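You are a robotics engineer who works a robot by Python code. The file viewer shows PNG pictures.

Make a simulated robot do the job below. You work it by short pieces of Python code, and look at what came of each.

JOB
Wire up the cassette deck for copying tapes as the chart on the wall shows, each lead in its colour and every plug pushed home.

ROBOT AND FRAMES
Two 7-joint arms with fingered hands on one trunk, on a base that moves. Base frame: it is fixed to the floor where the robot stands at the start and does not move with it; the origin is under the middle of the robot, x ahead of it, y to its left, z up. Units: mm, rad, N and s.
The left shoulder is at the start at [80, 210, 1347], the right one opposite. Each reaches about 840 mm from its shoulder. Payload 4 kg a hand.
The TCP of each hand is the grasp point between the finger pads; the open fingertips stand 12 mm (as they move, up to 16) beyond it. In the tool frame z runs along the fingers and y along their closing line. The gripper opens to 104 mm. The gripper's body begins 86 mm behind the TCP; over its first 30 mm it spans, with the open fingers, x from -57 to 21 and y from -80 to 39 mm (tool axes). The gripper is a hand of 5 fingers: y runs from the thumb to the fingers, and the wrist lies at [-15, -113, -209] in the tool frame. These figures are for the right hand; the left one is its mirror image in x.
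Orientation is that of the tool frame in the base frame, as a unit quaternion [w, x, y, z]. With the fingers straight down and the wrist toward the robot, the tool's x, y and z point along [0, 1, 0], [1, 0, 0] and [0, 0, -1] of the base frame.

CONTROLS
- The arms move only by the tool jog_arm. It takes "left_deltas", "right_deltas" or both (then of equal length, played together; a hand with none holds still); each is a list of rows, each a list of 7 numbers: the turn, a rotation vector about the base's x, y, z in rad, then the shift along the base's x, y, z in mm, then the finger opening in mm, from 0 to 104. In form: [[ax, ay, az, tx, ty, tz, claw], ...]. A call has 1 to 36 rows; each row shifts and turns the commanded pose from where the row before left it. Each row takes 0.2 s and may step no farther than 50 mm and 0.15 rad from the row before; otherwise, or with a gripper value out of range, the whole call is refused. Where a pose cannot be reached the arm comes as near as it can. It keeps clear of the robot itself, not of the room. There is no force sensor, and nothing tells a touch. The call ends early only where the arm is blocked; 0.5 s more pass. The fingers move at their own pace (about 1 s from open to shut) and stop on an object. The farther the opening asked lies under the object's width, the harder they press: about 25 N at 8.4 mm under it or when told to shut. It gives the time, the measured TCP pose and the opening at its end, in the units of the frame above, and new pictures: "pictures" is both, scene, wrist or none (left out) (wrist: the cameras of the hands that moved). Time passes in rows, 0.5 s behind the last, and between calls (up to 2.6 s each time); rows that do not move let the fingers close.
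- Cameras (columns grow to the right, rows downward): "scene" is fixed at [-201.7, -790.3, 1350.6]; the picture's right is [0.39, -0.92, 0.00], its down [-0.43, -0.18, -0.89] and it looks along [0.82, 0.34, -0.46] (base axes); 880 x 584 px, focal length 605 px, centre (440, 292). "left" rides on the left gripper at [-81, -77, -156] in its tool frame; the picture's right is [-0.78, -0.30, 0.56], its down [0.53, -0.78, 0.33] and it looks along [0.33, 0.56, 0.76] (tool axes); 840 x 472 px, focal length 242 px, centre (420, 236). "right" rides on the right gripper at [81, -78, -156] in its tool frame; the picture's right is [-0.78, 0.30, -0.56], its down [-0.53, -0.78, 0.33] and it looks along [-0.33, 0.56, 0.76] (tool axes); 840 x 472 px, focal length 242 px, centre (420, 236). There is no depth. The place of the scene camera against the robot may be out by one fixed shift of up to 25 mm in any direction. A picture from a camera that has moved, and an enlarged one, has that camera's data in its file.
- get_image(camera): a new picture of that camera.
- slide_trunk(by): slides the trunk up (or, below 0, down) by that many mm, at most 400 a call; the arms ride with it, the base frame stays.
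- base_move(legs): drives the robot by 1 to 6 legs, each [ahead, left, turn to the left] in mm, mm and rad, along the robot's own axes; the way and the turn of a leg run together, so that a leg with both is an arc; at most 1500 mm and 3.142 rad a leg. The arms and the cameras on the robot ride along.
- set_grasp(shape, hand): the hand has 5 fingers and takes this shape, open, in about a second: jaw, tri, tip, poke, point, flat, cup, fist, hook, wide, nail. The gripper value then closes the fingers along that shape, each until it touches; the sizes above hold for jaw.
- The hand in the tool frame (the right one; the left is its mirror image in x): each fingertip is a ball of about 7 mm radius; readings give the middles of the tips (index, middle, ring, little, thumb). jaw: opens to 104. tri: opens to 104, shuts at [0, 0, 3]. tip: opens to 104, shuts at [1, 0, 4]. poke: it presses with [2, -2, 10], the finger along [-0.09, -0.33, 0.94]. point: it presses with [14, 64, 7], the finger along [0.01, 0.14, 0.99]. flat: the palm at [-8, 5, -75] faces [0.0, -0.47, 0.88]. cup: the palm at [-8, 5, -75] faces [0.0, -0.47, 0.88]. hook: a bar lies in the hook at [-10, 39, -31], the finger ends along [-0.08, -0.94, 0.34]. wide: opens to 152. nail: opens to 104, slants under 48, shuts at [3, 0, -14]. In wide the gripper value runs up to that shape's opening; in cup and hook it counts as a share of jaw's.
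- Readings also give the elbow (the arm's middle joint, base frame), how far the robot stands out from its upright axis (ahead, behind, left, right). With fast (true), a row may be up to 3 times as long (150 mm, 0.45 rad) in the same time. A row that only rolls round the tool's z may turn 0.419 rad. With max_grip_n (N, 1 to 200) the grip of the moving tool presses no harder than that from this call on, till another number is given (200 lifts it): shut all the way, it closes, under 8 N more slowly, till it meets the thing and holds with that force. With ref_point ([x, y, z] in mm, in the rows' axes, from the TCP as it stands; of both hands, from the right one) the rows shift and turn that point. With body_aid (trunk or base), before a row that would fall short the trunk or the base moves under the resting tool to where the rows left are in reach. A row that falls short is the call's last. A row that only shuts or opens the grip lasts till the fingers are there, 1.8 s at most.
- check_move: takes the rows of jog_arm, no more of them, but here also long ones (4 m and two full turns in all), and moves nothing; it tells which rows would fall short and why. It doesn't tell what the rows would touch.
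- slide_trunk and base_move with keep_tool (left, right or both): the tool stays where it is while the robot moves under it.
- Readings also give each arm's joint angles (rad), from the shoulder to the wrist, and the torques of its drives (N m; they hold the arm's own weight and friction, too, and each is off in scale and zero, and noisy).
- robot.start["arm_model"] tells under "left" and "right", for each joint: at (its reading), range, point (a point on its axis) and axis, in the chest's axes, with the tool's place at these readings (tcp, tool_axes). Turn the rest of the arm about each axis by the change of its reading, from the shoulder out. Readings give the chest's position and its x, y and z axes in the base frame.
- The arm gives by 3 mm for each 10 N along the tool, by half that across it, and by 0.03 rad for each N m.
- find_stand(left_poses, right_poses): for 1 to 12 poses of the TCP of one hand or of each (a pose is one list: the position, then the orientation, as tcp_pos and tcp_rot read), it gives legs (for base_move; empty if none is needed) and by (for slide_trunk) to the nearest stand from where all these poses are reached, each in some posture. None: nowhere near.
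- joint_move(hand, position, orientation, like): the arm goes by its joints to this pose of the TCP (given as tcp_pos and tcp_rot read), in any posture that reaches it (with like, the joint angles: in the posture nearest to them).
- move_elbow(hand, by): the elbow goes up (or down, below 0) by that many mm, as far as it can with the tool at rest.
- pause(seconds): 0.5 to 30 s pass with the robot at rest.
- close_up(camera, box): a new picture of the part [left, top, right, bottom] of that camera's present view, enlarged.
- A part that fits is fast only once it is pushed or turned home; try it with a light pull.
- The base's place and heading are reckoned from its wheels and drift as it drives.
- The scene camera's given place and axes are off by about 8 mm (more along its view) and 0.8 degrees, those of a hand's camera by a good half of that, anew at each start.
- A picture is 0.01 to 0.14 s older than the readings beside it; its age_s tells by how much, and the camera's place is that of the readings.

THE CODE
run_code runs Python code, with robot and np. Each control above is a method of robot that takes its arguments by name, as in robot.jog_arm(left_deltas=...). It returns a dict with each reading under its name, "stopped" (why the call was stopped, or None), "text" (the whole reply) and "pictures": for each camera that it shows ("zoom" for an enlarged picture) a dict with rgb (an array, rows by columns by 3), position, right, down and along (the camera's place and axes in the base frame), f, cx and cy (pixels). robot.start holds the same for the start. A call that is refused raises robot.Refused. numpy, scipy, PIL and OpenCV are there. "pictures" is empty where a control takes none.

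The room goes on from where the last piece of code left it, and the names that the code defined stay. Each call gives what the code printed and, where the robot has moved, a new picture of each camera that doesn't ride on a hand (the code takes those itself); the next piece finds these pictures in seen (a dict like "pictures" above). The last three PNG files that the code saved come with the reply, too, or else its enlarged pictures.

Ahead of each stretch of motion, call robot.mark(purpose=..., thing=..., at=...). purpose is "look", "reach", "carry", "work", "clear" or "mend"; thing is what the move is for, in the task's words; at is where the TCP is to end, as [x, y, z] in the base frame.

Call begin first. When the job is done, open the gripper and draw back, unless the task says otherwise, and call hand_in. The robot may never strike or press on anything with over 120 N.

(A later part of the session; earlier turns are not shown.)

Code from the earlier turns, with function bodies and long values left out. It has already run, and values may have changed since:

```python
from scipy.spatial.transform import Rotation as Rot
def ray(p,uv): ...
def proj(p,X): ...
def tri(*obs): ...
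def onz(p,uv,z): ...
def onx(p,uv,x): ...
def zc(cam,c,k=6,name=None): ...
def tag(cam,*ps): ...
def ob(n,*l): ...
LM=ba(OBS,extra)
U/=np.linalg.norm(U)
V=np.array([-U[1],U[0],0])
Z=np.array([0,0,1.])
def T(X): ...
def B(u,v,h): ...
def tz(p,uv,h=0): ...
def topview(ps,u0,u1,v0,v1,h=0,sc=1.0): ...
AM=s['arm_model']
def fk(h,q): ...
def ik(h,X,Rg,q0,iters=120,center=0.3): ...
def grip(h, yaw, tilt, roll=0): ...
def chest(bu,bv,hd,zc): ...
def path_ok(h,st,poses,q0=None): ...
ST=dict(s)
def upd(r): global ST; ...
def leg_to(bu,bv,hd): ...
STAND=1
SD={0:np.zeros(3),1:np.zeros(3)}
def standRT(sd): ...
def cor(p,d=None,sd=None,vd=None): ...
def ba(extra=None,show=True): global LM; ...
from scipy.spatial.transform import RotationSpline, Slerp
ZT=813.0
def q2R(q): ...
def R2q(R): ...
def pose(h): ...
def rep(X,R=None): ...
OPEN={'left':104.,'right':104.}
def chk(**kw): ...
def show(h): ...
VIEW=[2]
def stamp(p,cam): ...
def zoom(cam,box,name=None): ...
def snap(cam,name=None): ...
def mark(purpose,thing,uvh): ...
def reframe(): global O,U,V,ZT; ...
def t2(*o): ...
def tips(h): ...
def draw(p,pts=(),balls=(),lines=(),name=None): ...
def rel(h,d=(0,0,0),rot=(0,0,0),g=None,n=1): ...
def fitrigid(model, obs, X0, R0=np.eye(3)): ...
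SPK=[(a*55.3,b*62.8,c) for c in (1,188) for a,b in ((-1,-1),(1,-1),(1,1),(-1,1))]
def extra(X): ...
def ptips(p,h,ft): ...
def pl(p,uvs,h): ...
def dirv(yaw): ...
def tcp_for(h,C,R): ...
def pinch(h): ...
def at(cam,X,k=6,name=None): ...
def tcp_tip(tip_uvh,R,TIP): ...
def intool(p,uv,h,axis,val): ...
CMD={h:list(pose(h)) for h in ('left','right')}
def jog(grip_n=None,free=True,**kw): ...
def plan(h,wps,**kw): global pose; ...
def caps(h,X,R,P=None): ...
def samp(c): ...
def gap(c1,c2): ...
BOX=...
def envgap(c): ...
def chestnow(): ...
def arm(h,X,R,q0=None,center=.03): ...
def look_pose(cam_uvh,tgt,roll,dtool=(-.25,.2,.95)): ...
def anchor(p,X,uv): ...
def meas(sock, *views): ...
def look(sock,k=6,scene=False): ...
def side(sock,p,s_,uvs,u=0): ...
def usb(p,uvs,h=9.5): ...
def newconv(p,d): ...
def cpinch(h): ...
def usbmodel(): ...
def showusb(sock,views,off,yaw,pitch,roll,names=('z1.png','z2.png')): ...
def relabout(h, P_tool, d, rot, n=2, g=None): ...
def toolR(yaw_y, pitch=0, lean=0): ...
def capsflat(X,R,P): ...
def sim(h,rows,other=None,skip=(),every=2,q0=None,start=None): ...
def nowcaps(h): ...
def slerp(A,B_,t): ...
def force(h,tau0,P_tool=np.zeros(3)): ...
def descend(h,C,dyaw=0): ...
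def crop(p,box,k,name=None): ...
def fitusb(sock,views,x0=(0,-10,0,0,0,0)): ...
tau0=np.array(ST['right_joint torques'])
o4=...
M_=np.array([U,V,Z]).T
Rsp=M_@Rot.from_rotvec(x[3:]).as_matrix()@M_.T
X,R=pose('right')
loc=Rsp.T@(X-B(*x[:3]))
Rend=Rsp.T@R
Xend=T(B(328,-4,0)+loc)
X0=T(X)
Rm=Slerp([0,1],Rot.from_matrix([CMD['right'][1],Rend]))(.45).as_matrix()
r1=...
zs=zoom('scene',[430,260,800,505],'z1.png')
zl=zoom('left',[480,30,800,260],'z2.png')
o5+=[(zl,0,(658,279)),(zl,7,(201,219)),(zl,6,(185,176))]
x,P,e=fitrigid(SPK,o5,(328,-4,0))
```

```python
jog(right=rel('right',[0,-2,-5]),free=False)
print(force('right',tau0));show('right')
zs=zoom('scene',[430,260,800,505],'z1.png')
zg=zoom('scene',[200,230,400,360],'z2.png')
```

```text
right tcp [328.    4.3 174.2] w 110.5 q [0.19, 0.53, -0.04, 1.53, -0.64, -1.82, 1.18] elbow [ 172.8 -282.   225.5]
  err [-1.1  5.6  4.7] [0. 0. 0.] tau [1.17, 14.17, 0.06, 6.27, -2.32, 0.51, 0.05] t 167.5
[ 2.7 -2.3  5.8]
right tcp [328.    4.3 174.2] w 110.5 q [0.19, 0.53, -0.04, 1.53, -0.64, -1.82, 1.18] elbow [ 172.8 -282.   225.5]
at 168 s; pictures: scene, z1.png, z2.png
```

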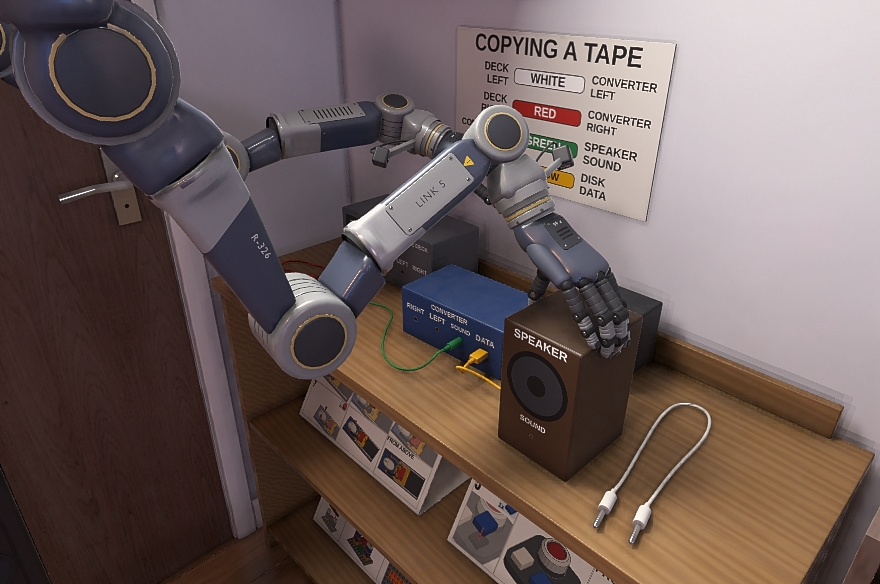

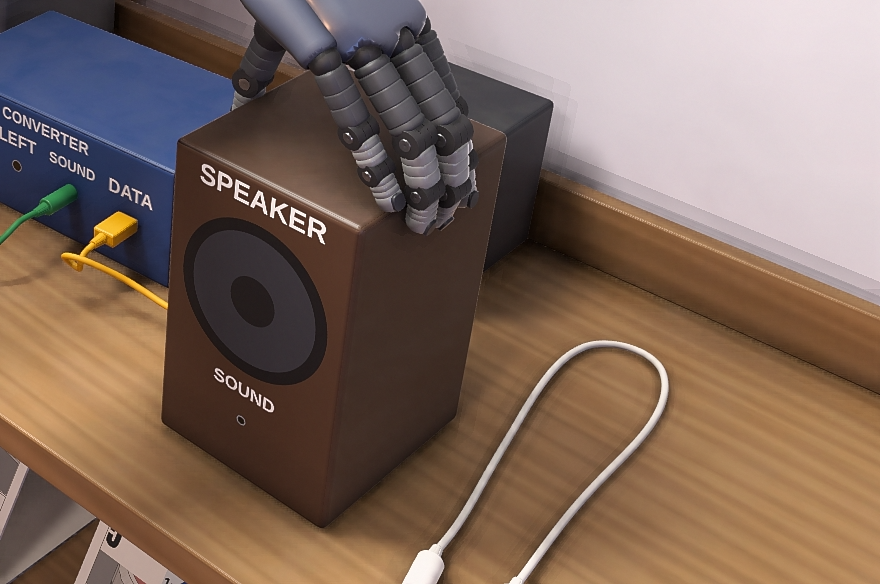

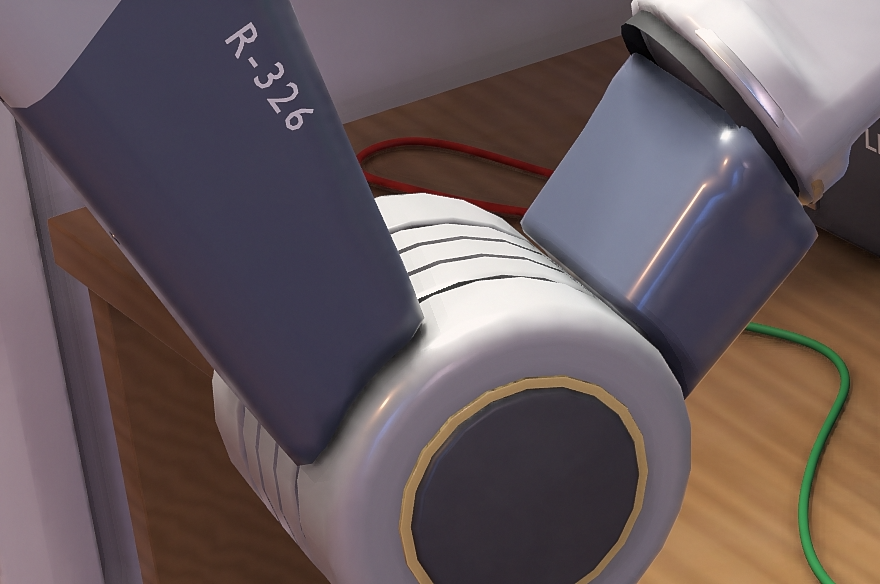

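```python
BOX['spk']=(272,384,-65,63,0,190)
Cg=np.array([-424,-40,0])-dirv(104)*(13.3+16)
Rp=grip('right',104,18)
Xp=tcp_for('right',Cg+[0,0,25],Rp);print(Xp)
OPEN['right']=22
r1=plan('right',[((325,0,235),grip('right',0,0),None),((100,-90,200),grip('right',35,10),None),((-200,-80,120),grip('right',85,18),None),(Xp+[10,0,30],Rp,None),(Xp,Rp,None,.5)])
OPEN['right']=95
sim('right',r1,[nowcaps('left')]);chk(right=r1);print(len(r1))
print(np.array(AM['right']['range']))
```

```text
[-400.3  -33.8   11.8]
gaps {'table': -15, 'spk': -15} other -91 margin -1 q [-0.99, 1.11, -0.13, 0.05, -0.44, -0.43, 1.3] elbow [ -65.2 -272.6  337.2]
right hand would fall short: row 16, 17, 18, 19, 20, 21, 22, 23, 24, 25 (row 16: the arm would meet the other arm; short by 8.0 mm and 0.017 rad; the last pose is in reach with the trunk moved by -200.0 mm; with body_aid the robot looks for a place from which the rows are in reach)
right fingertips at the last pose, as now bent (base frame): [[762.0, -19.0, 820.0], [757.0, -33.0, 812.0], [754.0, -50.0, 812.0], [743.0, -68.0, 821.0], [636.0, -1.0, 817.0]]
25
[[-1.9  1.9]
 [-1.2  2.2]
 [-2.6  2.6]
 [ 0.   2.6]
 [-2.9  2.9]
 [-2.   2. ]
 [-3.   3. ]]
at 168 s; pictures: scene
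```

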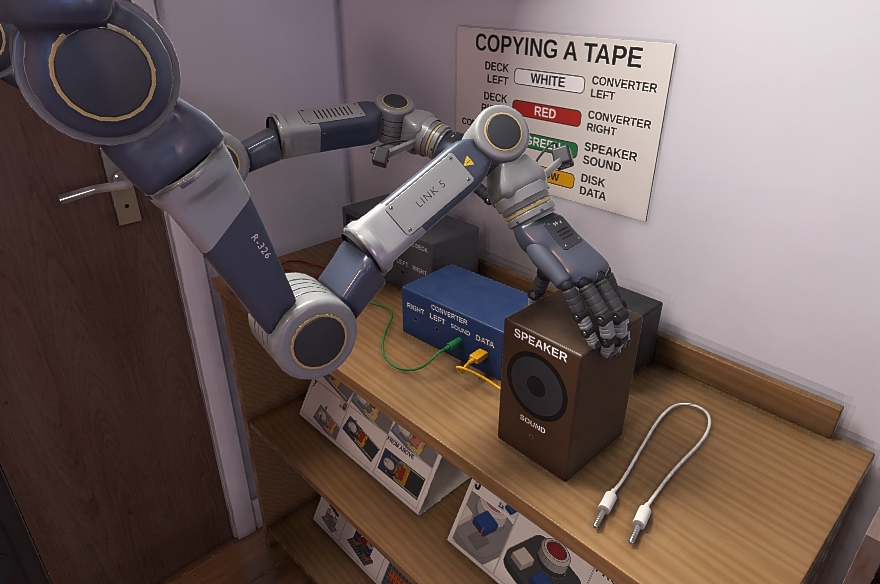

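```python
print(T(np.array(ST['chest position'])))
def tc(h,C,yaw,ti,ro=0): return tcp_for(h,C,grip(h,yaw,ti,ro))
PR=[('G2',tc('right',Cg,104,18),104,18,0),('mid',(0,-100,100),50,18,0),('SS',tc('right',(329,-95,37),0,18),0,18,0),('mid',(400,-100,100),95,18,0),('W1',tc('right',(445,-53,0),190,18),190,18,0),('W2',tc('right',(480,-44,0),192,18),192,18,0),('mid',(300,-130,100),95,18,0),('CL',tc('right',(55,-12,37),3,18),3,18,0),('DL',tc('right',(-146,112,37),0,18),0,18,0)]
for zc_ in (1150,1200,1250):
  for bu in (-60,40,120,200):
    o=path_ok('right',(bu,-490,0,zc_),PR,np.array(ST['right_joint angles']))
    print(zc_,bu,' '.join(f"{n}:{(m if e<.01 else -1):.2f}/{q[3]:.1f}/{el[2]:.0f}" for n,q,e,m,el in o if n!='mid'))
```

```text
[ -59.8 -493.1  493.3]
1150 -60 G2:0.62/0.7/165 SS:0.54/2.0/99 W1:-1.00/0.1/286 W2:-1.00/0.1/309 CL:0.51/1.5/151 DL:-1.00/0.1/308
1150 40 G2:-1.00/0.1/287 SS:0.26/2.0/48 W1:-1.00/0.7/217 W2:-1.00/0.6/216 CL:-1.00/2.0/62 DL:-1.00/0.1/397
1150 120 G2:-1.00/0.1/314 SS:0.30/2.0/186 W1:0.26/0.9/240 W2:0.19/0.7/249 CL:0.41/0.9/205 DL:-1.00/0.1/371
1150 200 G2:-1.00/0.1/368 SS:0.18/1.8/200 W1:0.35/1.0/224 W2:0.29/0.9/234 CL:0.26/0.4/226 DL:-1.00/0.1/413
1200 -60 G2:0.46/0.5/213 SS:0.55/1.9/96 W1:-1.00/0.1/328 W2:-1.00/0.1/348 CL:0.11/1.5/195 DL:-1.00/0.3/264
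1200 40 G2:-1.00/0.1/341 SS:0.32/1.9/97 W1:0.17/0.4/269 W2:-1.00/0.1/291 CL:0.51/1.2/202 DL:-1.00/0.1/385
1200 120 G2:-1.00/0.1/385 SS:0.16/1.9/96 W1:-1.00/0.9/255 W2:-1.00/0.8/263 CL:0.45/0.8/232 DL:-1.00/0.1/408
1200 200 G2:-1.00/0.1/407 SS:0.13/1.7/103 W1:-1.00/1.1/240 W2:-1.00/1.0/249 CL:0.21/0.2/271 DL:-1.00/0.1/448
1250 -60 G2:0.18/0.2/274 SS:0.70/1.8/148 W1:-1.00/0.1/376 W2:-1.00/0.1/394 CL:0.11/1.4/231 DL:-1.00/0.2/315
1250 40 G2:-1.00/0.1/355 SS:0.46/1.8/149 W1:-1.00/0.1/304 W2:-1.00/0.1/345 CL:0.52/1.1/224 DL:-1.00/0.1/424
1250 120 G2:-1.00/0.1/342 SS:0.27/1.8/146 W1:-1.00/0.8/285 W2:-1.00/0.6/293 CL:0.49/0.7/263 DL:-1.00/0.1/449
1250 200 G2:-1.00/0.1/439 SS:0.17/1.6/147 W1:-1.00/1.0/270 W2:-1.00/0.9/279 CL:-1.00/0.1/332 DL:-1.00/0.1/515
at 168 s; pictures: none, as the robot has not moved
```

```python
_chestnow=chestnow
def at_stand(st):
    global chestnow
    chestnow=_chestnow if st is None else (lambda: chest(*st))
def follow(h,wps,q0,n=6):
    # wps: [(uvh,R)], returns list of (q,margin,caps,P)
    out=[];q=np.array(q0)
    for (a,Ra),(b,Rb) in zip(wps[:-1],wps[1:]):
        sl=Slerp([0,1],Rot.from_matrix([Ra,Rb]))
        for t in np.linspace(0,1,n+1)[1:]:
            X=B(*(np.array(a)*(1-t)+np.array(b)*t));R=sl(t).as_matrix();q,e,m,P=arm(h,X,R,q0=q,center=.02);out.append((q,m if e<.01 else -1,caps(h,X,R,P),P))
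    return out
at_stand((-60,-493,0,1190))
fr=follow('right',[((120,-110,190),grip('right',30,10)),((-200,-80,110),grip('right',85,18)),(Xp,Rp)],ST['right_joint angles'],n=4)
print([(round(m,2),T(P[3]).round().tolist()) for q,m,c,P in fr],fr[-1][0].round(2))
XL,RL=pose('left');res=[]
for tu in (-150,-50,50):
  for tv in (80,160):
    for th in (330,400,470):
      for (yy,pp) in ((85,33),(60,50),(45,60)):
        R=toolR(yy,pp,15);f=follow('left',[(T(XL),RL),((tu,tv,th),R)],ST['left_joint angles'],n=3);q,m,c,P=f[-1]
        res.append((round(min(gap(c,o[2]) for o in fr)),round(m,2),round(min(envgap(c).values())),(tu,tv,th,yy,pp),T(P[3]).round().tolist()))
at_stand(None)
for r in sorted(res,key=lambda r:-r[0])[:25]: print(r)
```

```text
[(np.float64(0.07), [12.0, -384.0, 120.0]), (np.float64(0.18), [18.0, -399.0, 116.0]), (np.float64(0.34), [16.0, -403.0, 117.0]), (np.float64(0.5), [4.0, -397.0, 123.0]), (np.float64(0.53), [-10.0, -389.0, 132.0]), (np.float64(0.58), [-29.0, -375.0, 147.0]), (np.float64(0.64), [-49.0, -355.0, 168.0]), (np.float64(0.57), [-71.0, -324.0, 202.0])] [-1.1  1.   0.5  0.6 -0.6 -0.8  0.8]
(25, np.float64(0.32), 77, (-150, 160, 470, 85, 33), [-305.0, -117.0, 381.0])
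(1, np.float64(0.46), 77, (-50, 160, 470, 85, 33), [-253.0, -116.0, 374.0])
(0, np.float64(0.52), 77, (50, 160, 470, 85, 33), [-203.0, -123.0, 389.0])
(-4, np.float64(0.26), 127, (-150, 80, 470, 85, 33), [-334.0, -129.0, 322.0])
(-21, np.float64(0.33), 77, (-150, 160, 400, 85, 33), [-302.0, -124.0, 320.0])
(-44, np.float64(0.31), 157, (-50, 80, 470, 85, 33), [-246.0, -124.0, 318.0])
(-45, np.float64(0.47), 77, (-50, 160, 400, 85, 33), [-252.0, -125.0, 314.0])
(-47, np.float64(0.65), 77, (50, 160, 400, 85, 33), [-204.0, -129.0, 326.0])
(-53, np.float64(0.48), 157, (50, 80, 470, 85, 33), [-197.0, -131.0, 326.0])
(-61, np.float64(0.29), 107, (-150, 80, 400, 85, 33), [-333.0, -148.0, 264.0])
(-61, np.float64(0.35), 77, (-150, 160, 330, 85, 33), [-299.0, -140.0, 271.0])
(-62, np.float64(0.63), 151, (-150, 80, 330, 45, 60), [-246.0, -306.0, 107.0])
(-66, np.float64(0.61), 125, (-150, 80, 400, 45, 60), [-241.0, -247.0, 139.0])
(-69, np.float64(0.67), 124, (-150, 80, 330, 60, 50), [-263.0, -244.0, 139.0])
(-70, np.float64(0.3), 107, (-150, 80, 330, 85, 33), [-318.0, -173.0, 215.0])
(-78, np.float64(0.57), 134, (-150, 80, 400, 60, 50), [-267.0, -197.0, 180.0])
(-78, np.float64(0.65), 82, (-150, 160, 470, 60, 50), [-274.0, -142.0, 262.0])
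(-81, np.float64(0.51), 77, (-50, 160, 330, 85, 33), [-252.0, -141.0, 265.0])
(-83, np.float64(1.13), 88, (50, 160, 330, 45, 60), [-164.0, -261.0, 152.0])
(-85, np.float64(0.34), 157, (-50, 80, 400, 85, 33), [-247.0, -144.0, 260.0])
(-85, np.float64(0.7), 77, (50, 160, 330, 85, 33), [-207.0, -144.0, 276.0])
(-88, np.float64(0.67), 156, (-50, 80, 330, 45, 60), [-219.0, -311.0, 109.0])
(-88, np.float64(1.15), 82, (50, 160, 330, 60, 50), [-190.0, -211.0, 181.0])
(-89, np.float64(0.66), 140, (-150, 80, 470, 45, 60), [-241.0, -191.0, 188.0])
(-89, np.float64(0.65), 133, (-50, 80, 400, 45, 60), [-202.0, -257.0, 140.0])
at 168 s; pictures: none, as the robot has not moved
```

```python
def rgrip(yaw,lean,roll=0):
    # left hand, pin toward the little-finger side; roll>0: thumb side up
    a=np.radians(yaw);p=V*np.cos(a)-U*np.sin(a);t=np.radians(lean)
    z=-Z*np.cos(t)+p*np.sin(t);x=p*np.cos(t)+Z*np.sin(t);y=np.cross(z,x)
    return Rot.from_rotvec(p*np.radians(roll)).as_matrix()@np.array([x,y,z]).T
for ro in (0,-15,-25):
    Rp=rgrip(104,40);Ri=rgrip(0,40,ro)
    Xp=tcp_for('left',Cg,Rp);Xi=tcp_for('left',(329,-85,37),Ri)
    f=follow('left',[(T(XL),RL),((-150,-20,200),rgrip(50,30,-15)),(Xp,Rp),(Xp+[0,0,80],Rp),((0,-140,130),rgrip(45,40,ro/2)),(Xi+[0,-50,0],Ri),(Xi,Ri)],ST['left_joint angles'],n=3)
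    print(ro)
    for q,m,c,P in f[2::3]: print(round(m,2),q.round(2).tolist(),'elb',T(P[3]).round(),'wr',T(P[6]).round(),'cam',T(c[4][0]).round(),'oth',round(gap(c,nowcaps('right'))),{k:round(v) for k,v in envgap(c).items() if v<50})
```

```text
0
0.5 [-0.37, -0.0, -0.02, 2.07, -0.17, -1.04, -0.42] elb [-278. -436.  193.] wr [-169. -141.  317.] cam [-101. -192.  271.] oth 205 {}
1.01 [-0.18, 0.08, 0.14, 1.32, -0.91, -1.0, 0.39] elb [-267. -414.  193.] wr [-302.  -83.  116.] cam [-228.  -71.   56.] oth 300 {'table': -25}
0.83 [-0.18, 0.08, 0.14, 1.58, -0.81, -1.18, 0.17] elb [-267. -412.  193.] wr [-302.  -83.  196.] cam [-228.  -71.  136.] oth 300 {}
0.55 [-0.77, 0.14, -0.47, 1.75, -0.76, -1.46, 0.15] elb [-261. -394.  193.] wr [  11. -252.  257.] cam [  60. -310.  197.] oth 38 {}
0.15 [-1.18, 0.97, -0.61, 0.18, -0.39, -0.42, 0.22] elb [ -54. -315.  310.] wr [ 258. -213.  153.] cam [ 251. -289.   93.] oth -91 {'table': 12, 'spk': 22}
-1 [-1.14, 1.03, -0.6, 0.08, -0.24, -0.32, 0.04] elb [ -24. -311.  357.] wr [ 305. -203.  230.] cam [ 251. -239.   93.] oth -74 {'table': 12, 'spk': -28}
-15
0.5 [-0.37, -0.0, -0.02, 2.07, -0.17, -1.04, -0.42] elb [-278. -436.  193.] wr [-169. -141.  317.] cam [-101. -192.  271.] oth 205 {}
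1.01 [-0.18, 0.08, 0.14, 1.32, -0.91, -1.0, 0.39] elb [-267. -414.  193.] wr [-302.  -83.  116.] cam [-228.  -71.   56.] oth 300 {'table': -25}
0.83 [-0.18, 0.08, 0.14, 1.58, -0.81, -1.18, 0.17] elb [-267. -412.  193.] wr [-302.  -83.  196.] cam [-228.  -71.  136.] oth 300 {}
0.68 [-0.76, 0.05, -0.48, 1.77, -0.88, -1.33, 0.26] elb [-280. -413.  193.] wr [  -0. -263.  247.] cam [  54. -316.  187.] oth 48 {}
0.33 [-1.09, 0.81, -0.63, 0.36, -0.99, -0.32, 0.88] elb [ -93. -309.  275.] wr [ 230. -213.  131.] cam [ 239. -289.   71.] oth -50 {'table': 15, 'spk': 22}
-1 [-1.11, 0.97, -0.86, 0.05, -1.37, -0.2, 1.53] elb [ -63. -294.  313.] wr [ 233. -166.  134.] cam [ 239. -239.   71.] oth -33 {'table': 15, 'spk': -28}
-25
0.5 [-0.37, -0.0, -0.02, 2.07, -0.17, -1.04, -0.42] elb [-278. -436.  193.] wr [-169. -141.  317.] cam [-101. -192.  271.] oth 205 {}
1.01 [-0.18, 0.08, 0.14, 1.32, -0.91, -1.0, 0.39] elb [-267. -414.  193.] wr [-302.  -83.  116.] cam [-228.  -71.   56.] oth 300 {'table': -25}
0.83 [-0.18, 0.08, 0.14, 1.58, -0.81, -1.18, 0.17] elb [-267. -412.  193.] wr [-302.  -83.  196.] cam [-228.  -71.  136.] oth 300 {}
0.77 [-0.76, -0.01, -0.49, 1.78, -0.97, -1.24, 0.36] elb [-292. -426.  193.] wr [  -7. -270.  239.] cam [  51. -319.  179.] oth 54 {}
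0.3 [-1.06, 0.78, -0.76, 0.33, -1.56, -0.36, 1.63] elb [-103. -305.  270.] wr [ 216. -213.  112.] cam [ 235. -289.   55.] oth -21 {'table': 14, 'spk': 22}
-1 [-1.11, 0.93, -1.12, 0.05, -1.74, -0.35, 2.25] elb [ -68. -295.  307.] wr [ 227. -179.  121.] cam [ 235. -239.   55.] oth -23 {'table': 9, 'spk': -28}
at 168 s; pictures: none, as the robot has not moved
```

```python
res=[]
for zc_ in (1190,1240,1297):
  for bu in (40,120,190):
    at_stand((bu,-493,0,zc_))
    Ri=grip('right',0,18,-5);Xi=tcp_for('right',(329,-88,37),Ri)
    fr=follow('right',[((bu+100,-110,150),grip('right',40,18)),(Xi+[0,-50,0],Ri),(Xi,Ri)],[0,.3,0,1.6,-.6,-1.5,1.2],n=3);qr,mr,cr,Pr=fr[-1]
    best=[]
    for yy in (50,70,90,110):
      for pp in (15,33):
        for ln in (-15,0,15):
          R=toolR(yy,pp,ln);f=follow('left',[((bu+100,100,300),toolR(85,33,15)),((329,0,190),R)],ST['left_joint angles'],n=2);q,m,c,P=f[-1]
          best.append((round(min(gap(c,cr),m*200)),round(gap(c,cr)),round(float(m),2),(yy,pp,ln),T(c[4][0]).round().tolist(),T(P[3]).round().tolist()))
    best.sort(key=lambda r:-r[0]);print(zc_,bu,'R',round(mr,2),qr.round(1),T(Pr[3]).round());print('   ',best[0]);print('   ',best[1])
at_stand(None)
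```

```text
1190 40 R 0.3 [-0.1  0.  -0.1  1.9 -0.8 -1.7  1.7] [ 252. -432.   86.]
    (35, 35, 0.68, (110, 15, 15), [186.0, -74.0, 295.0], [-25.0, -190.0, 251.0])
    (34, 38, 0.17, (90, 15, -15), [209.0, -38.0, 336.0], [-7.0, -174.0, 319.0])
1190 120 R 0.12 [-0.5  0.1  0.   1.8 -0.8 -1.9  1.8] [ 324. -408.   86.]
    (45, 45, 0.43, (110, 15, 0), [193.0, -37.0, 320.0], [28.0, -169.0, 263.0])
    (41, 41, 0.46, (110, 33, 0), [160.0, -25.0, 278.0], [15.0, -180.0, 233.0])
1190 190 R 0.16 [-1.4  0.3  0.9  1.7 -1.1 -1.8  1.9] [ 314. -418.   98.]
    (36, 36, 0.2, (110, 33, -15), [167.0, 19.0, 291.0], [66.0, -150.0, 275.0])
    (34, 34, 0.21, (110, 15, -15), [204.0, 5.0, 336.0], [79.0, -149.0, 292.0])
1240 40 R 0.44 [-0.1 -0.  -0.1  1.8 -0.8 -1.6  1.8] [ 254. -449.  137.]
    (35, 35, 0.64, (110, 15, 15), [186.0, -74.0, 295.0], [-29.0, -200.0, 282.0])
    (32, 32, 0.65, (90, 15, 0), [213.0, -81.0, 320.0], [-25.0, -203.0, 282.0])
1240 120 R 0.23 [-0.3  0.  -0.2  1.7 -0.8 -1.8  2. ] [ 335. -421.  136.]
    (45, 45, 0.49, (110, 15, 0), [193.0, -37.0, 320.0], [25.0, -178.0, 294.0])
    (41, 41, 0.5, (110, 33, 0), [160.0, -25.0, 278.0], [12.0, -186.0, 272.0])
1240 190 R 0.07 [-0.5  0.2 -0.2  1.6 -0.8 -1.9  2.1] [ 389. -385.  137.]
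    (51, 51, 0.27, (110, 15, -15), [204.0, 5.0, 336.0], [78.0, -154.0, 328.0])
    (36, 36, 0.35, (110, 33, 0), [160.0, -25.0, 278.0], [48.0, -195.0, 244.0])
1297 40 R 0.58 [-0.1 -0.1 -0.1  1.6 -0.8 -1.4  1.9] [ 255. -457.  195.]
    (35, 35, 0.54, (110, 15, 15), [186.0, -74.0, 295.0], [-31.0, -210.0, 326.0])
    (32, 32, 0.56, (90, 15, 0), [213.0, -81.0, 320.0], [-28.0, -212.0, 325.0])
1297 120 R 0.37 [-0.2  0.  -0.2  1.5 -0.8 -1.6  2.1] [ 337. -430.  193.]
    (45, 45, 0.46, (110, 15, 0), [193.0, -37.0, 320.0], [24.0, -186.0, 338.0])
    (41, 41, 0.33, (110, 33, 0), [160.0, -25.0, 278.0], [13.0, -187.0, 329.0])
1297 190 R 0.2 [-0.4  0.1 -0.3  1.4 -0.7 -1.8  2.3] [ 396. -390.  194.]
    (45, 45, 0.42, (110, 15, 0), [193.0, -37.0, 320.0], [54.0, -196.0, 302.0])
    (41, 41, 0.41, (110, 33, 0), [160.0, -25.0, 278.0], [46.0, -201.0, 294.0])
at 168 s; pictures: none, as the robot has not moved
```

```python
def los(a,b,cs):
    t=np.linspace(0.03,.97,40)[:,None];p=a+(b-a)*t;s=samp(cs);return (np.linalg.norm(p[:,None]-s[None,:,:3],axis=2)-s[None,:,3]).min()
Ss=B(329,-66,40)
for zc_,bu in ((1200,120),(1250,120)):
    at_stand((bu,-493,0,zc_))
    Ri=grip('right',0,18,-5);Xi=tcp_for('right',(329,-98,37),Ri)
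    fr=follow('right',[((bu+100,-110,150),grip('right',40,18)),(Xi+[0,-50,0],Ri),(Xi,Ri)],[0,.3,0,1.6,-.6,-1.5,1.2],n=3);qr,mr,cr,Pr=fr[-1]
    print(zc_,bu)
    for yy in (15,30,45,60):
      for pp,ln in ((0,0),(0,-12),(12,-12),(12,0)):
          R=toolR(yy,pp,ln);f=follow('left',[((bu+100,100,300),toolR(85,33,15)),((329,-15,190),R)],ST['left_joint angles'],n=3);q,m,c,P=f[-1]
          cam=c[4][0];d=R.T@(Ss-cam);d/=np.linalg.norm(d)
          print((yy,pp,ln),'gap',round(gap(c,cr)),'m',round(m,2),'cam',T(cam).round(),'elb',T(P[3]).round(),'ang',round(np.degrees(np.arccos(d@[.33,.56,.76]))),'los',round(los(cam,Ss,[cr[0],cr[1],cr[4],cr[5]])))
at_stand(None)
```

```text
1200 120
(15, 0, 0) gap -17 m 0.37 cam [ 387. -111.  346.] elb [  82. -247.  217.] ang 31 los 21
(15, 0, -12) gap -11 m 0.44 cam [ 354. -102.  359.] elb [  63. -252.  197.] ang 29 los 21
(15, 12, -12) gap -17 m 0.6 cam [ 345. -135.  340.] elb [  50. -283.  167.] ang 35 los 13
(15, 12, 0) gap -22 m 0.5 cam [ 379. -141.  326.] elb [  70. -276.  184.] ang 36 los 13
(30, 0, 0) gap -10 m 0.43 cam [ 360. -123.  346.] elb [  63. -236.  212.] ang 30 los 17
(30, 0, -12) gap 0 m 0.48 cam [ 331. -106.  359.] elb [  48. -237.  199.] ang 29 los 20
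(30, 12, -12) gap -7 m 0.66 cam [ 314. -135.  340.] elb [  32. -268.  165.] ang 34 los 13
(30, 12, 0) gap -17 m 0.59 cam [ 345. -150.  326.] elb [  47. -266.  175.] ang 35 los 9
(45, 0, 0) gap 1 m 0.47 cam [ 331. -127.  346.] elb [  48. -224.  212.] ang 30 los 15
(45, 0, -12) gap 12 m 0.5 cam [ 307. -103.  359.] elb [  38. -221.  207.] ang 28 los 20
(45, 12, -12) gap 7 m 0.67 cam [ 283. -127.  340.] elb [  20. -250.  172.] ang 33 los 15
(45, 12, 0) gap -6 m 0.64 cam [ 309. -149.  326.] elb [  30. -253.  174.] ang 35 los 8
(60, 0, 0) gap 14 m 0.49 cam [ 302. -124.  346.] elb [  38. -211.  218.] ang 29 los 15
(60, 0, -12) gap 25 m 0.49 cam [285. -95. 359.] elb [  33. -204.  222.] ang 27 los 22
(60, 12, -12) gap 23 m 0.63 cam [ 256. -111.  340.] elb [  15. -229.  185.] ang 32 los 19
(60, 12, 0) gap 10 m 0.65 cam [ 275. -140.  326.] elb [  18. -237.  180.] ang 34 los 11
1250 120
(15, 0, 0) gap 4 m 0.48 cam [ 387. -111.  346.] elb [  73. -266.  244.] ang 31 los 21
(15, 0, -12) gap 5 m 0.56 cam [ 354. -102.  359.] elb [  53. -272.  225.] ang 29 los 21
(15, 12, -12) gap -1 m 0.74 cam [ 345. -135.  340.] elb [  38. -305.  198.] ang 35 los 13
(15, 12, 0) gap -3 m 0.63 cam [ 379. -141.  326.] elb [  59. -298.  213.] ang 36 los 13
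(30, 0, 0) gap 9 m 0.54 cam [ 360. -123.  346.] elb [  54. -255.  238.] ang 30 los 17
(30, 0, -12) gap 13 m 0.6 cam [ 331. -106.  359.] elb [  39. -256.  227.] ang 29 los 20
(30, 12, -12) gap 6 m 0.79 cam [ 314. -135.  340.] elb [  21. -290.  197.] ang 34 los 13
(30, 12, 0) gap 1 m 0.72 cam [ 345. -150.  326.] elb [  36. -289.  205.] ang 35 los 9
(45, 0, 0) gap 17 m 0.58 cam [ 331. -127.  346.] elb [  40. -243.  238.] ang 30 los 15
(45, 0, -12) gap 26 m 0.6 cam [ 307. -103.  359.] elb [  30. -239.  235.] ang 28 los 20
(45, 12, -12) gap 20 m 0.79 cam [ 283. -127.  340.] elb [  10. -271.  203.] ang 33 los 15
(45, 12, 0) gap 10 m 0.77 cam [ 309. -149.  326.] elb [  19. -276.  204.] ang 35 los 8
(60, 0, 0) gap 28 m 0.59 cam [ 302. -124.  346.] elb [  30. -229.  244.] ang 29 los 15
(60, 0, -12) gap 32 m 0.58 cam [285. -95. 359.] elb [  26. -221.  250.] ang 27 los 22
(60, 12, -12) gap 23 m 0.73 cam [ 256. -111.  340.] elb [   7. -248.  216.] ang 32 los 19
(60, 12, 0) gap 21 m 0.76 cam [ 275. -140.  326.] elb [   9. -259.  210.] ang 34 los 11
at 168 s; pictures: none, as the robot has not moved
```

```python
at_stand((-140,-493,0,1297))
Rp=grip('right',104,18);Xp=tcp_for('right',Cg,Rp)
fr=follow('right',[((245,0,235),grip('right',0,0)),((40,-90,190),grip('right',35,10)),((-220,-70,100),grip('right',85,18)),(Xp,Rp)],ST['right_joint angles'],n=3)
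print([(round(float(m),2),T(P[3]).round().tolist()) for q,m,c,P in fr],fr[-1][0].round(2))
res=[]
for tu in (-200,-100,0,100):
  for tv in (60,160):
    for th in (330,400,470):
      for (yy,pp) in ((85,33),(70,15)):
        R=toolR(yy,pp,10);f=follow('left',[(T(XL)-[80,0,0],RL),((tu,tv,th),R)],ST['left_joint angles'],n=3);q,m,c,P=f[-1]
        res.append((round(min(gap(c,o[2]) for o in fr)),round(float(m),2),round(min(envgap(c).values())),(tu,tv,th,yy,pp),T(P[3]).round().tolist()))
at_stand(None)
for r in sorted(res,key=lambda r:-r[0])[:22]: print(r)
```

```text
[(0.06, [55.0, -293.0, 219.0]), (0.09, [52.0, -351.0, 200.0]), (0.15, [64.0, -403.0, 193.0]), (0.33, [70.0, -413.0, 193.0]), (0.55, [68.0, -407.0, 193.0]), (0.79, [54.0, -385.0, 194.0]), (0.94, [31.0, -355.0, 201.0]), (1.03, [-1.0, -321.0, 216.0]), (0.56, [-52.0, -286.0, 250.0])] [-0.8  0.7 -0.3  0.6 -0.2 -0.6  1.1]
(106, -1.0, 74, (100, 160, 470, 70, 15), [-200.0, -165.0, 558.0])
(102, 0.08, 75, (100, 160, 470, 85, 33), [-226.0, -143.0, 501.0])
(91, 0.35, 74, (-200, 160, 470, 85, 33), [-369.0, -126.0, 415.0])
(91, 0.34, 74, (-200, 160, 470, 70, 15), [-357.0, -123.0, 424.0])
(80, 0.24, 68, (-200, 60, 470, 70, 15), [-407.0, -144.0, 377.0])
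(77, 0.48, 74, (-100, 160, 470, 70, 15), [-306.0, -125.0, 434.0])
(77, 0.57, 74, (0, 160, 470, 70, 15), [-254.0, -133.0, 464.0])
(63, 0.5, 75, (-100, 160, 470, 85, 33), [-320.0, -128.0, 414.0])
(59, 0.2, 74, (100, 160, 400, 70, 15), [-203.0, -155.0, 478.0])
(58, 0.55, 75, (0, 160, 470, 85, 33), [-272.0, -132.0, 434.0])
(54, 0.38, 74, (-200, 160, 400, 85, 33), [-367.0, -142.0, 371.0])
(52, 0.3, 74, (-200, 60, 470, 85, 33), [-401.0, -160.0, 343.0])
(52, 0.22, 75, (100, 160, 400, 85, 33), [-227.0, -147.0, 445.0])
(50, 0.4, 74, (-200, 160, 400, 70, 15), [-357.0, -141.0, 372.0])
(29, 0.7, 74, (0, 160, 400, 70, 15), [-259.0, -142.0, 409.0])
(28, 0.27, 82, (-200, 60, 400, 70, 15), [-387.0, -173.0, 319.0])
(27, 0.54, 74, (-100, 160, 400, 70, 15), [-309.0, -140.0, 381.0])
(26, 0.43, 74, (-200, 160, 330, 85, 33), [-366.0, -159.0, 338.0])
(26, 0.62, 124, (100, 60, 470, 70, 15), [-199.0, -165.0, 430.0])
(25, 0.29, 74, (100, 160, 330, 70, 15), [-208.0, -160.0, 430.0])
(23, 0.55, 75, (-100, 160, 400, 85, 33), [-320.0, -144.0, 370.0])
(23, 0.61, 75, (0, 160, 400, 85, 33), [-274.0, -145.0, 389.0])
at 168 s; pictures: none, as the robot has not moved
```

```python
mark('clear','speaker',(200,-70,215))
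r0=rel('right',g=146)
OPEN['right']=146.
r1=plan('right',[((326,3,222),grip('right',0,0,-3),None,.7),((275,-25,245),grip('right',8,4,-8),None),((190,-70,215),grip('right',22,10,-8),None)])
l1=plan('left',[((80,160,455),toolR(70,15,10),None)],n=len(r1))
OPEN['right']=95.
print(len(r1),len(l1));sim('right',r0+r1);sim('left',l1)
l0=rel('left')
if len(r1)!=len(l1):
    OPEN['right']=146.
    r1=plan('right',[((326,3,222),grip('right',0,0,-3),None,.7),((275,-25,245),grip('right',8,4,-8),None),((190,-70,215),grip('right',22,10,-8),None)],n=len(l1));OPEN['right']=95.
chk(right=r0+r1,left=l0+l1)
```

```text
7 7
gaps {'spk': -36} other 1000000000 margin 0.14 q [-0.52, 0.19, 0.27, 2.08, -0.83, -1.82, 1.09] elbow [ 125.7 -384.2  195. ]
gaps {} other 1000000000 margin 0.61 q [-0.34, 1.5, -0.15, 0.65, 0.66, -1.33, -0.73] elbow [-174.3 -134.4  450.7]
every row is in reach
left fingertips at the last pose, as now bent (base frame): [[680.0, -539.0, 1257.0], [697.0, -539.0, 1260.0], [712.0, -539.0, 1267.0], [726.0, -537.0, 1281.0], [687.0, -521.0, 1254.0]]
right fingertips at the last pose, as now bent (base frame): [[436.0, -609.0, 1031.0], [420.0, -607.0, 1025.0], [403.0, -606.0, 1027.0], [385.0, -596.0, 1038.0], [436.0, -483.0, 1011.0]]
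at 168 s; pictures: scene
```

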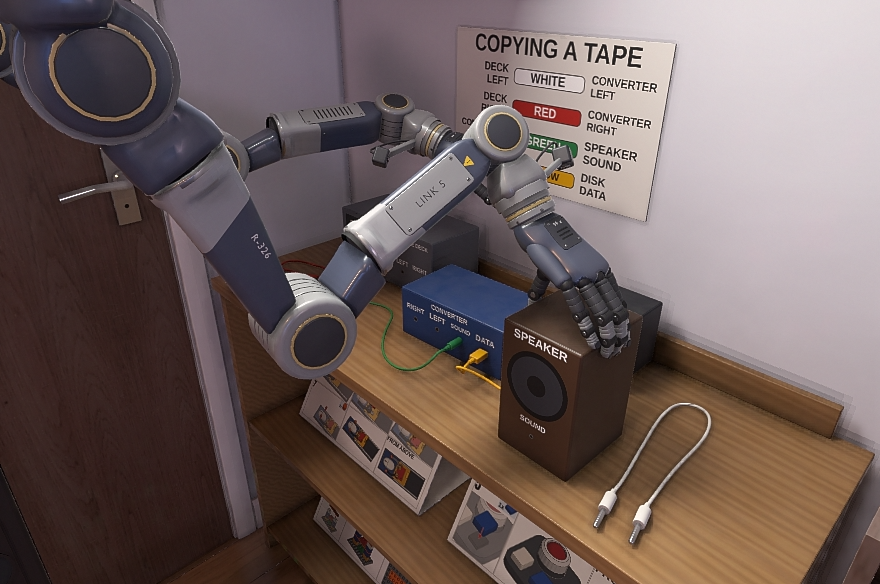

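```python
jog(right=r0)
jog(right=r1,left=l1)
VIEW[0]+=1
spk_r=zoom('right',[0,0,840,472],'r.png')
upd(robot.set_grasp(shape='nail',hand='right'));OPEN['right']=104.
mark('reach','green lead',Xp)
leg=leg_to(-140,-495,0);print(leg)
print(ST['robot x, y, heading'],ST['stands out'])
zs=zoom('scene',[430,260,800,505],'z1.png')
```

```text
right tcp [329.8   2.  171.7] w 146.6 q [0.19, 0.53, -0.04, 1.52, -0.63, -1.81, 1.19] elbow [ 170.8 -284.2  223.8]
  err [0.7 3.4 2.2] [-0.2  0.  -0.2] tau [-0.36, 10.59, -0.24, 3.92, -0.85, 0.33, 0.02] t 169.0
right tcp [188.7 -70.9 217.5] w 146.7 q [-0.08, 0.2, -0.23, 2.08, -0.77, -1.9, 1.14] elbow [ 149.6 -376.9  196.8]
left tcp [ 79.6 158.9 457.2] w 2.7 q [-0.35, 1.5, -0.14, 0.66, 0.65, -1.35, -0.72] elbow [-179.8 -141.7  449.3]
  err [-1.4 -1.7  1.9] [-0.1 -0.   0.2] tau [-0.16, 6.36, 0.18, 3.54, -0.83, 0.48, -0.04] t 171.2
  err [-0.4 -1.1  2.2] [0.  0.2 0.1] tau [0.38, 16.27, 1.57, 5.44, 0.51, 0.85, 0.11] t 171.2
[6.763485130973315, 78.32341693247004, -0.015336975636293215]
[133.5, -144.4, -0.396] [710.0, 270.0, 292.0, 316.0]
at 173 s; pictures: scene, r.png, z1.png
```

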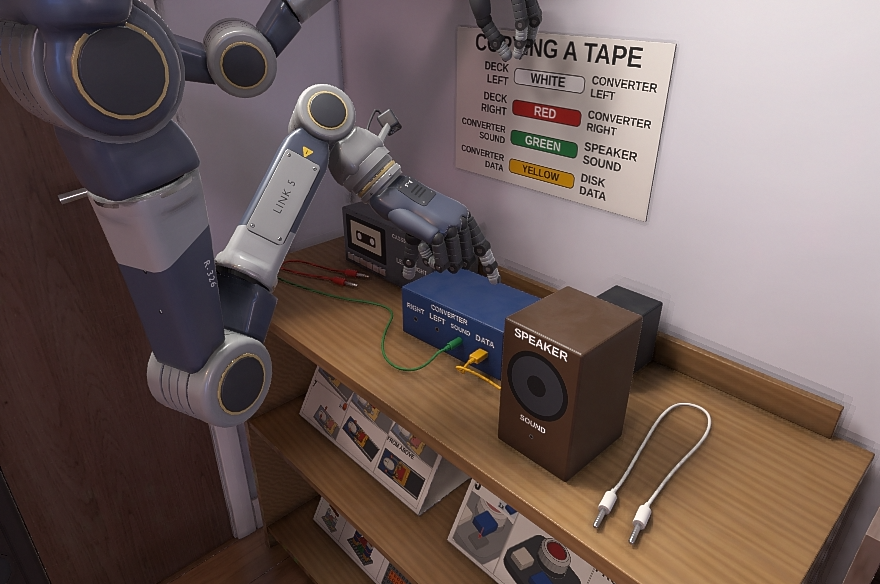

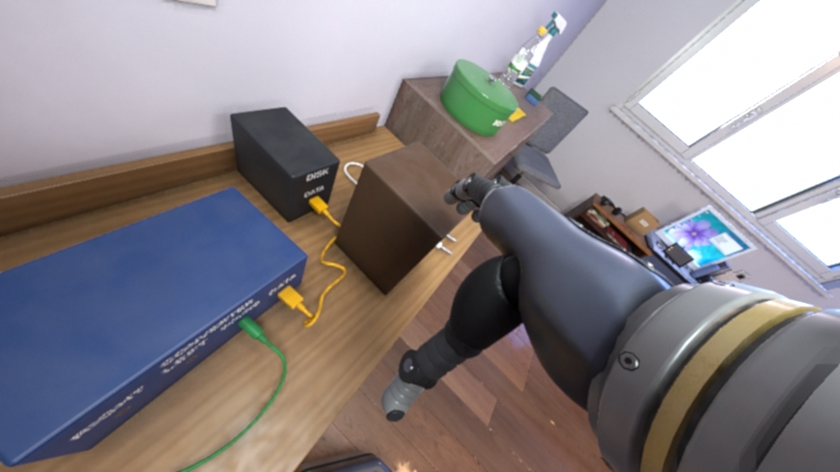

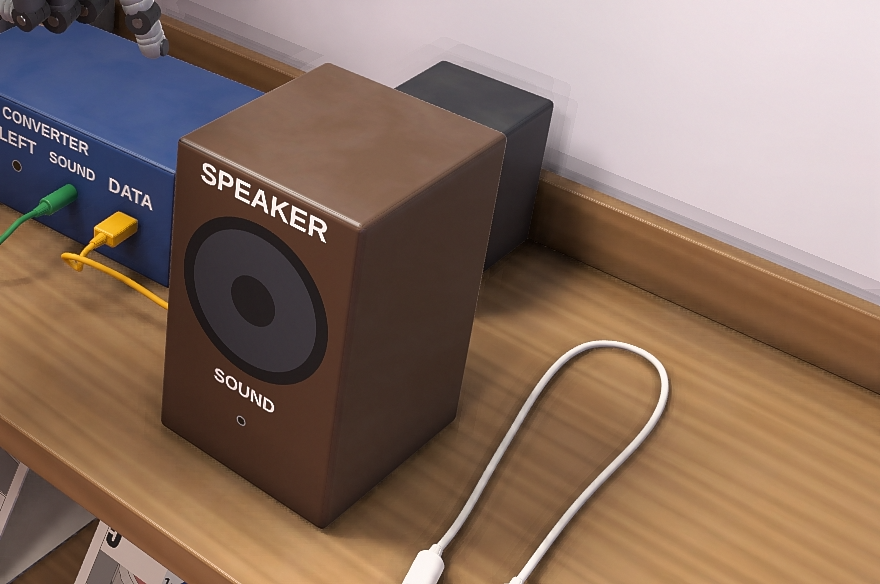

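```python
LM['sS']=onz(cor(zs),(241,421),ZT+40);print(T(LM['sS']))
o5=[(zs,0,(161,424)),(zs,1,(323,529)),(zs,2,(456,417)),(zs,4,(178,139)),(zs,5,(363,231)),(zs,6,(507,135)),(zs,7,(327,62))]
x,P,e=fitrigid(SPK,o5,(328,-4,0));print(x[:3],np.degrees(x[3:]),e)
def newstand():
    global STAND
    SD[STAND+1]=SD[STAND].copy();STAND+=1;VIEW[0]+=1
    for h in ('left','right'): CMD[h]=list(pose(h))
upd(robot.base_move(legs=[[0,80,0]]));newstand()
print(T(chestnow()[0]),SD);show('right');show('left')
zg=zoom('scene',[220,240,400,340],'z2.png');l=snap('left','l.png')
```

```text
[329.3 -65.2  40. ]
[331.5  -1.8   2.7] [ 0.7  0.2 -0.6] 0.8432709843364541
[-141.2 -494.4  492.3] {0: array([0., 0., 0.]), 1: array([-1.7, -4.9, -0. ]), 2: array([-1.7, -4.9, -0. ])}
right tcp [108.4 -70.6 217.9] w 96.4 q [-0.08, 0.2, -0.23, 2.08, -0.77, -1.9, 1.14] elbow [  71.1 -378.5  193.2]
left tcp [ -1.1 159.9 456.6] w 2.7 q [-0.35, 1.49, -0.14, 0.66, 0.65, -1.35, -0.72] elbow [-257.1 -140.4  451.9]
at 178 s; pictures: scene, z2.png, l.png
```

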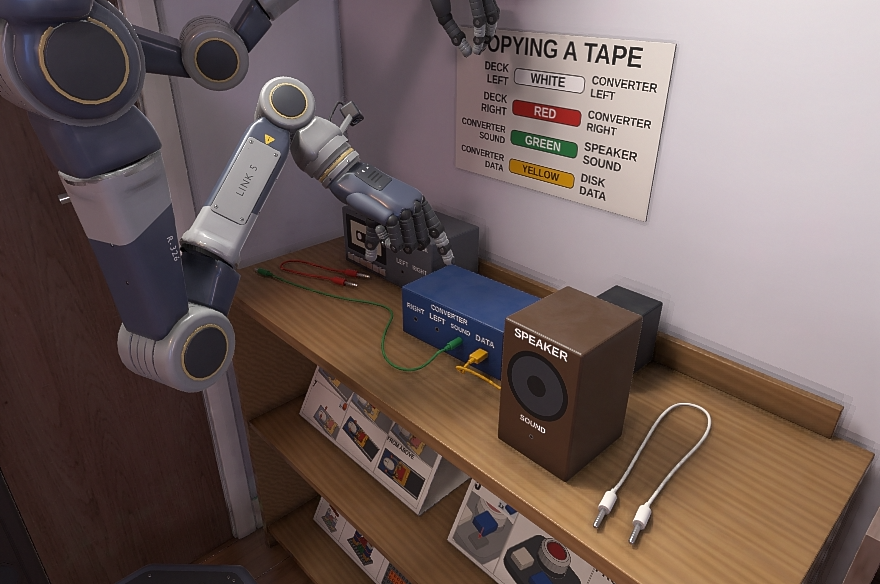

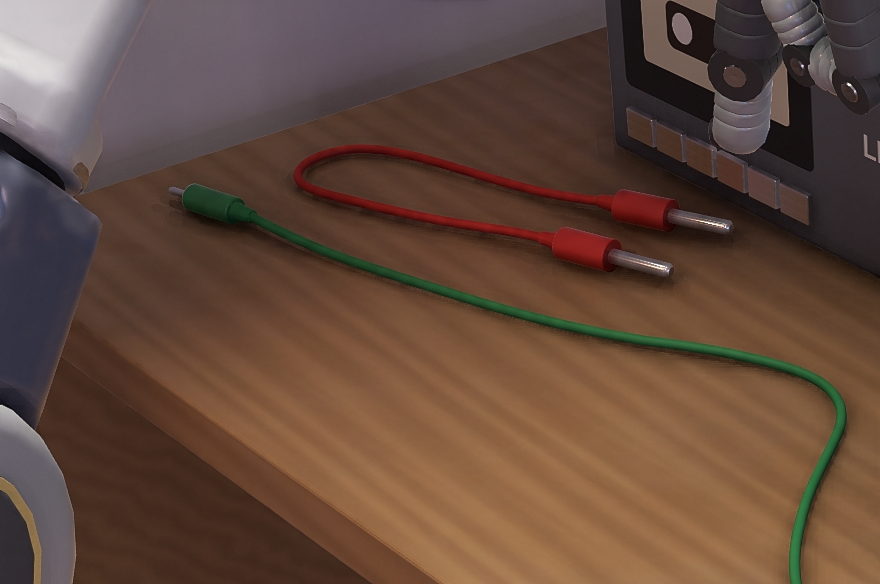

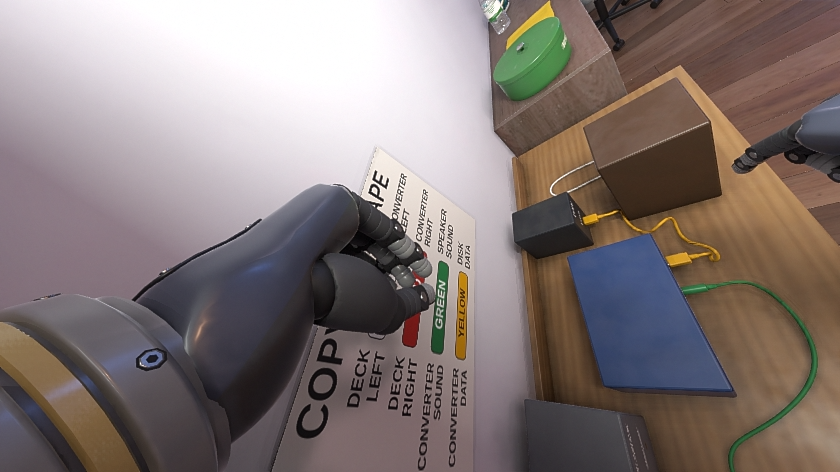

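```python
g=[tz(zg,uv,5.5) for uv in [(168,189.5),(186,196),(236,210.5),(255,216.5)]]
print(np.array(g));d=g[0]-g[3];yawg=np.degrees(np.arctan2(-d[0],d[1]));print(yawg,np.linalg.norm(d))
redp=[[tz(zg,uv,7.5) for uv in l] for l in ([(733,228),(672,216),(617,205),(596,201)],[(673,271),(612,255),(558,243),(537,238)])];print(np.array(redp))
Cg=g[1]-dirv(yawg)*15.5;Cg[2]=0;print(Cg)
Rp=grip('right',yawg,18);Xp=tcp_for('right',Cg+[0,0,24],Rp)
r1=plan('right',[((-40,-90,175),grip('right',50,14,-4),70),((-250,-65,95),grip('right',90,18),35),(Xp+[12,-2,18],Rp,21),(Xp,Rp,21,.5)])
sim('right',r1,[nowcaps('left')]);chk(right=r1);print(len(r1))
```

```text
[[-424.   -41.3    5.5]
 [-412.8  -38.9    5.5]
 [-385.5  -30.6    5.5]
 [-374.8  -27.8    5.5]]
105.34909030334576 50.949699810335176
[[[-224.7  110.     7.5]
  [-251.4   98.4    7.5]
  [-275.9   87.8    7.5]
  [-285.3   83.7    7.5]]

 [[-210.    67.6    7.5]
  [-238.8   58.2    7.5]
  [-263.1   48.5    7.5]
  [-272.9   44.9    7.5]]]
[-397.9  -34.8    0. ]
gaps {'table': -16} other 57 margin 0.13 q [-0.66, 0.7, -0.57, 0.72, -0.01, -0.72, 1.09] elbow [ -36.3 -267.6  252.7]
every row is in reach
right fingertips at the last pose, as now bent (base frame): [[750.0, -20.0, 812.0], [686.0, -35.0, 856.0], [680.0, -52.0, 858.0], [678.0, -65.0, 860.0], [633.0, -4.0, 812.0]]
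15
at 180 s; pictures: scene
```

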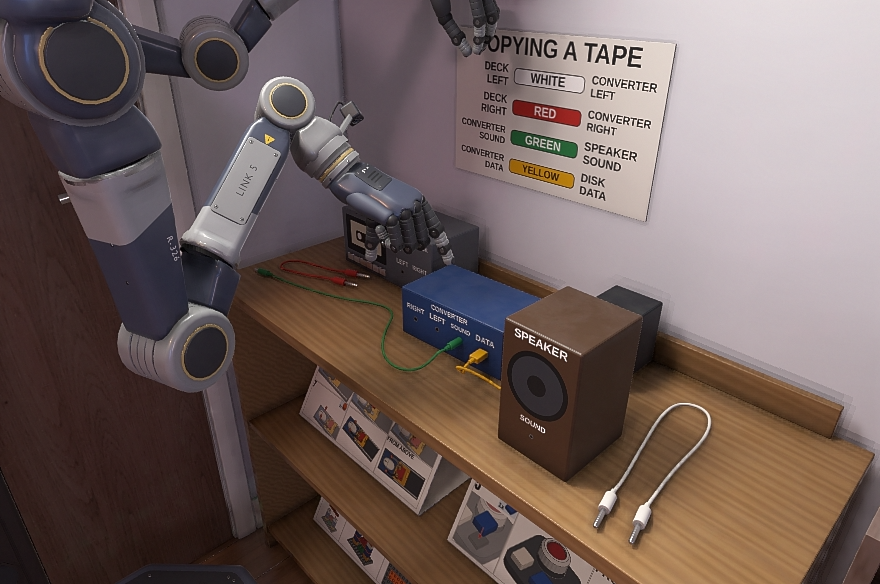

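```python
r1=plan('right',[((-40,-90,175),grip('right',50,14,-4),None),((-250,-65,95),grip('right',90,18),None),(Xp+[12,-2,18],Rp,None),(Xp,Rp,None,.5)])
for r in r1: r[6]=21.
mark('reach','green lead',Xp)
jog(right=r1)
VIEW[0]+=1
zr=at('right',B(*Cg),4,'z1.png');zg=zoom('scene',[220,230,367,327],'z2.png')
print(pinch('right'),cpinch('right'),ST['right_fingertips'])
draw(zr,pts=[B(*p) for p in g],balls=tips('right')[[0,4]],name='z1.png');
```

```text
right tcp [-400.   -38.6    9.8] w 21.0 q [-0.68, 0.68, -0.54, 0.74, -0.04, -0.72, 1.09] elbow [ -35.  -274.9  251.5]
  err [ 2.6 -2.8 -1.1] [ 0.1  0.2 -0. ] tau [-0.24, 13.16, 1.22, 4.92, -0.43, 0.72, 0.0] t 184.3
[-395.2  -37.7   22.9] [-397.2  -35.5   23.7] [[3.3, 16.3, -13.6], [-8.8, -3.4, -46.8], [-23.8, -6.5, -54.0], [-37.2, -7.7, -62.8], [2.2, -18.2, -15.0]]
at 184 s; pictures: scene, z2.png, z1.png
```

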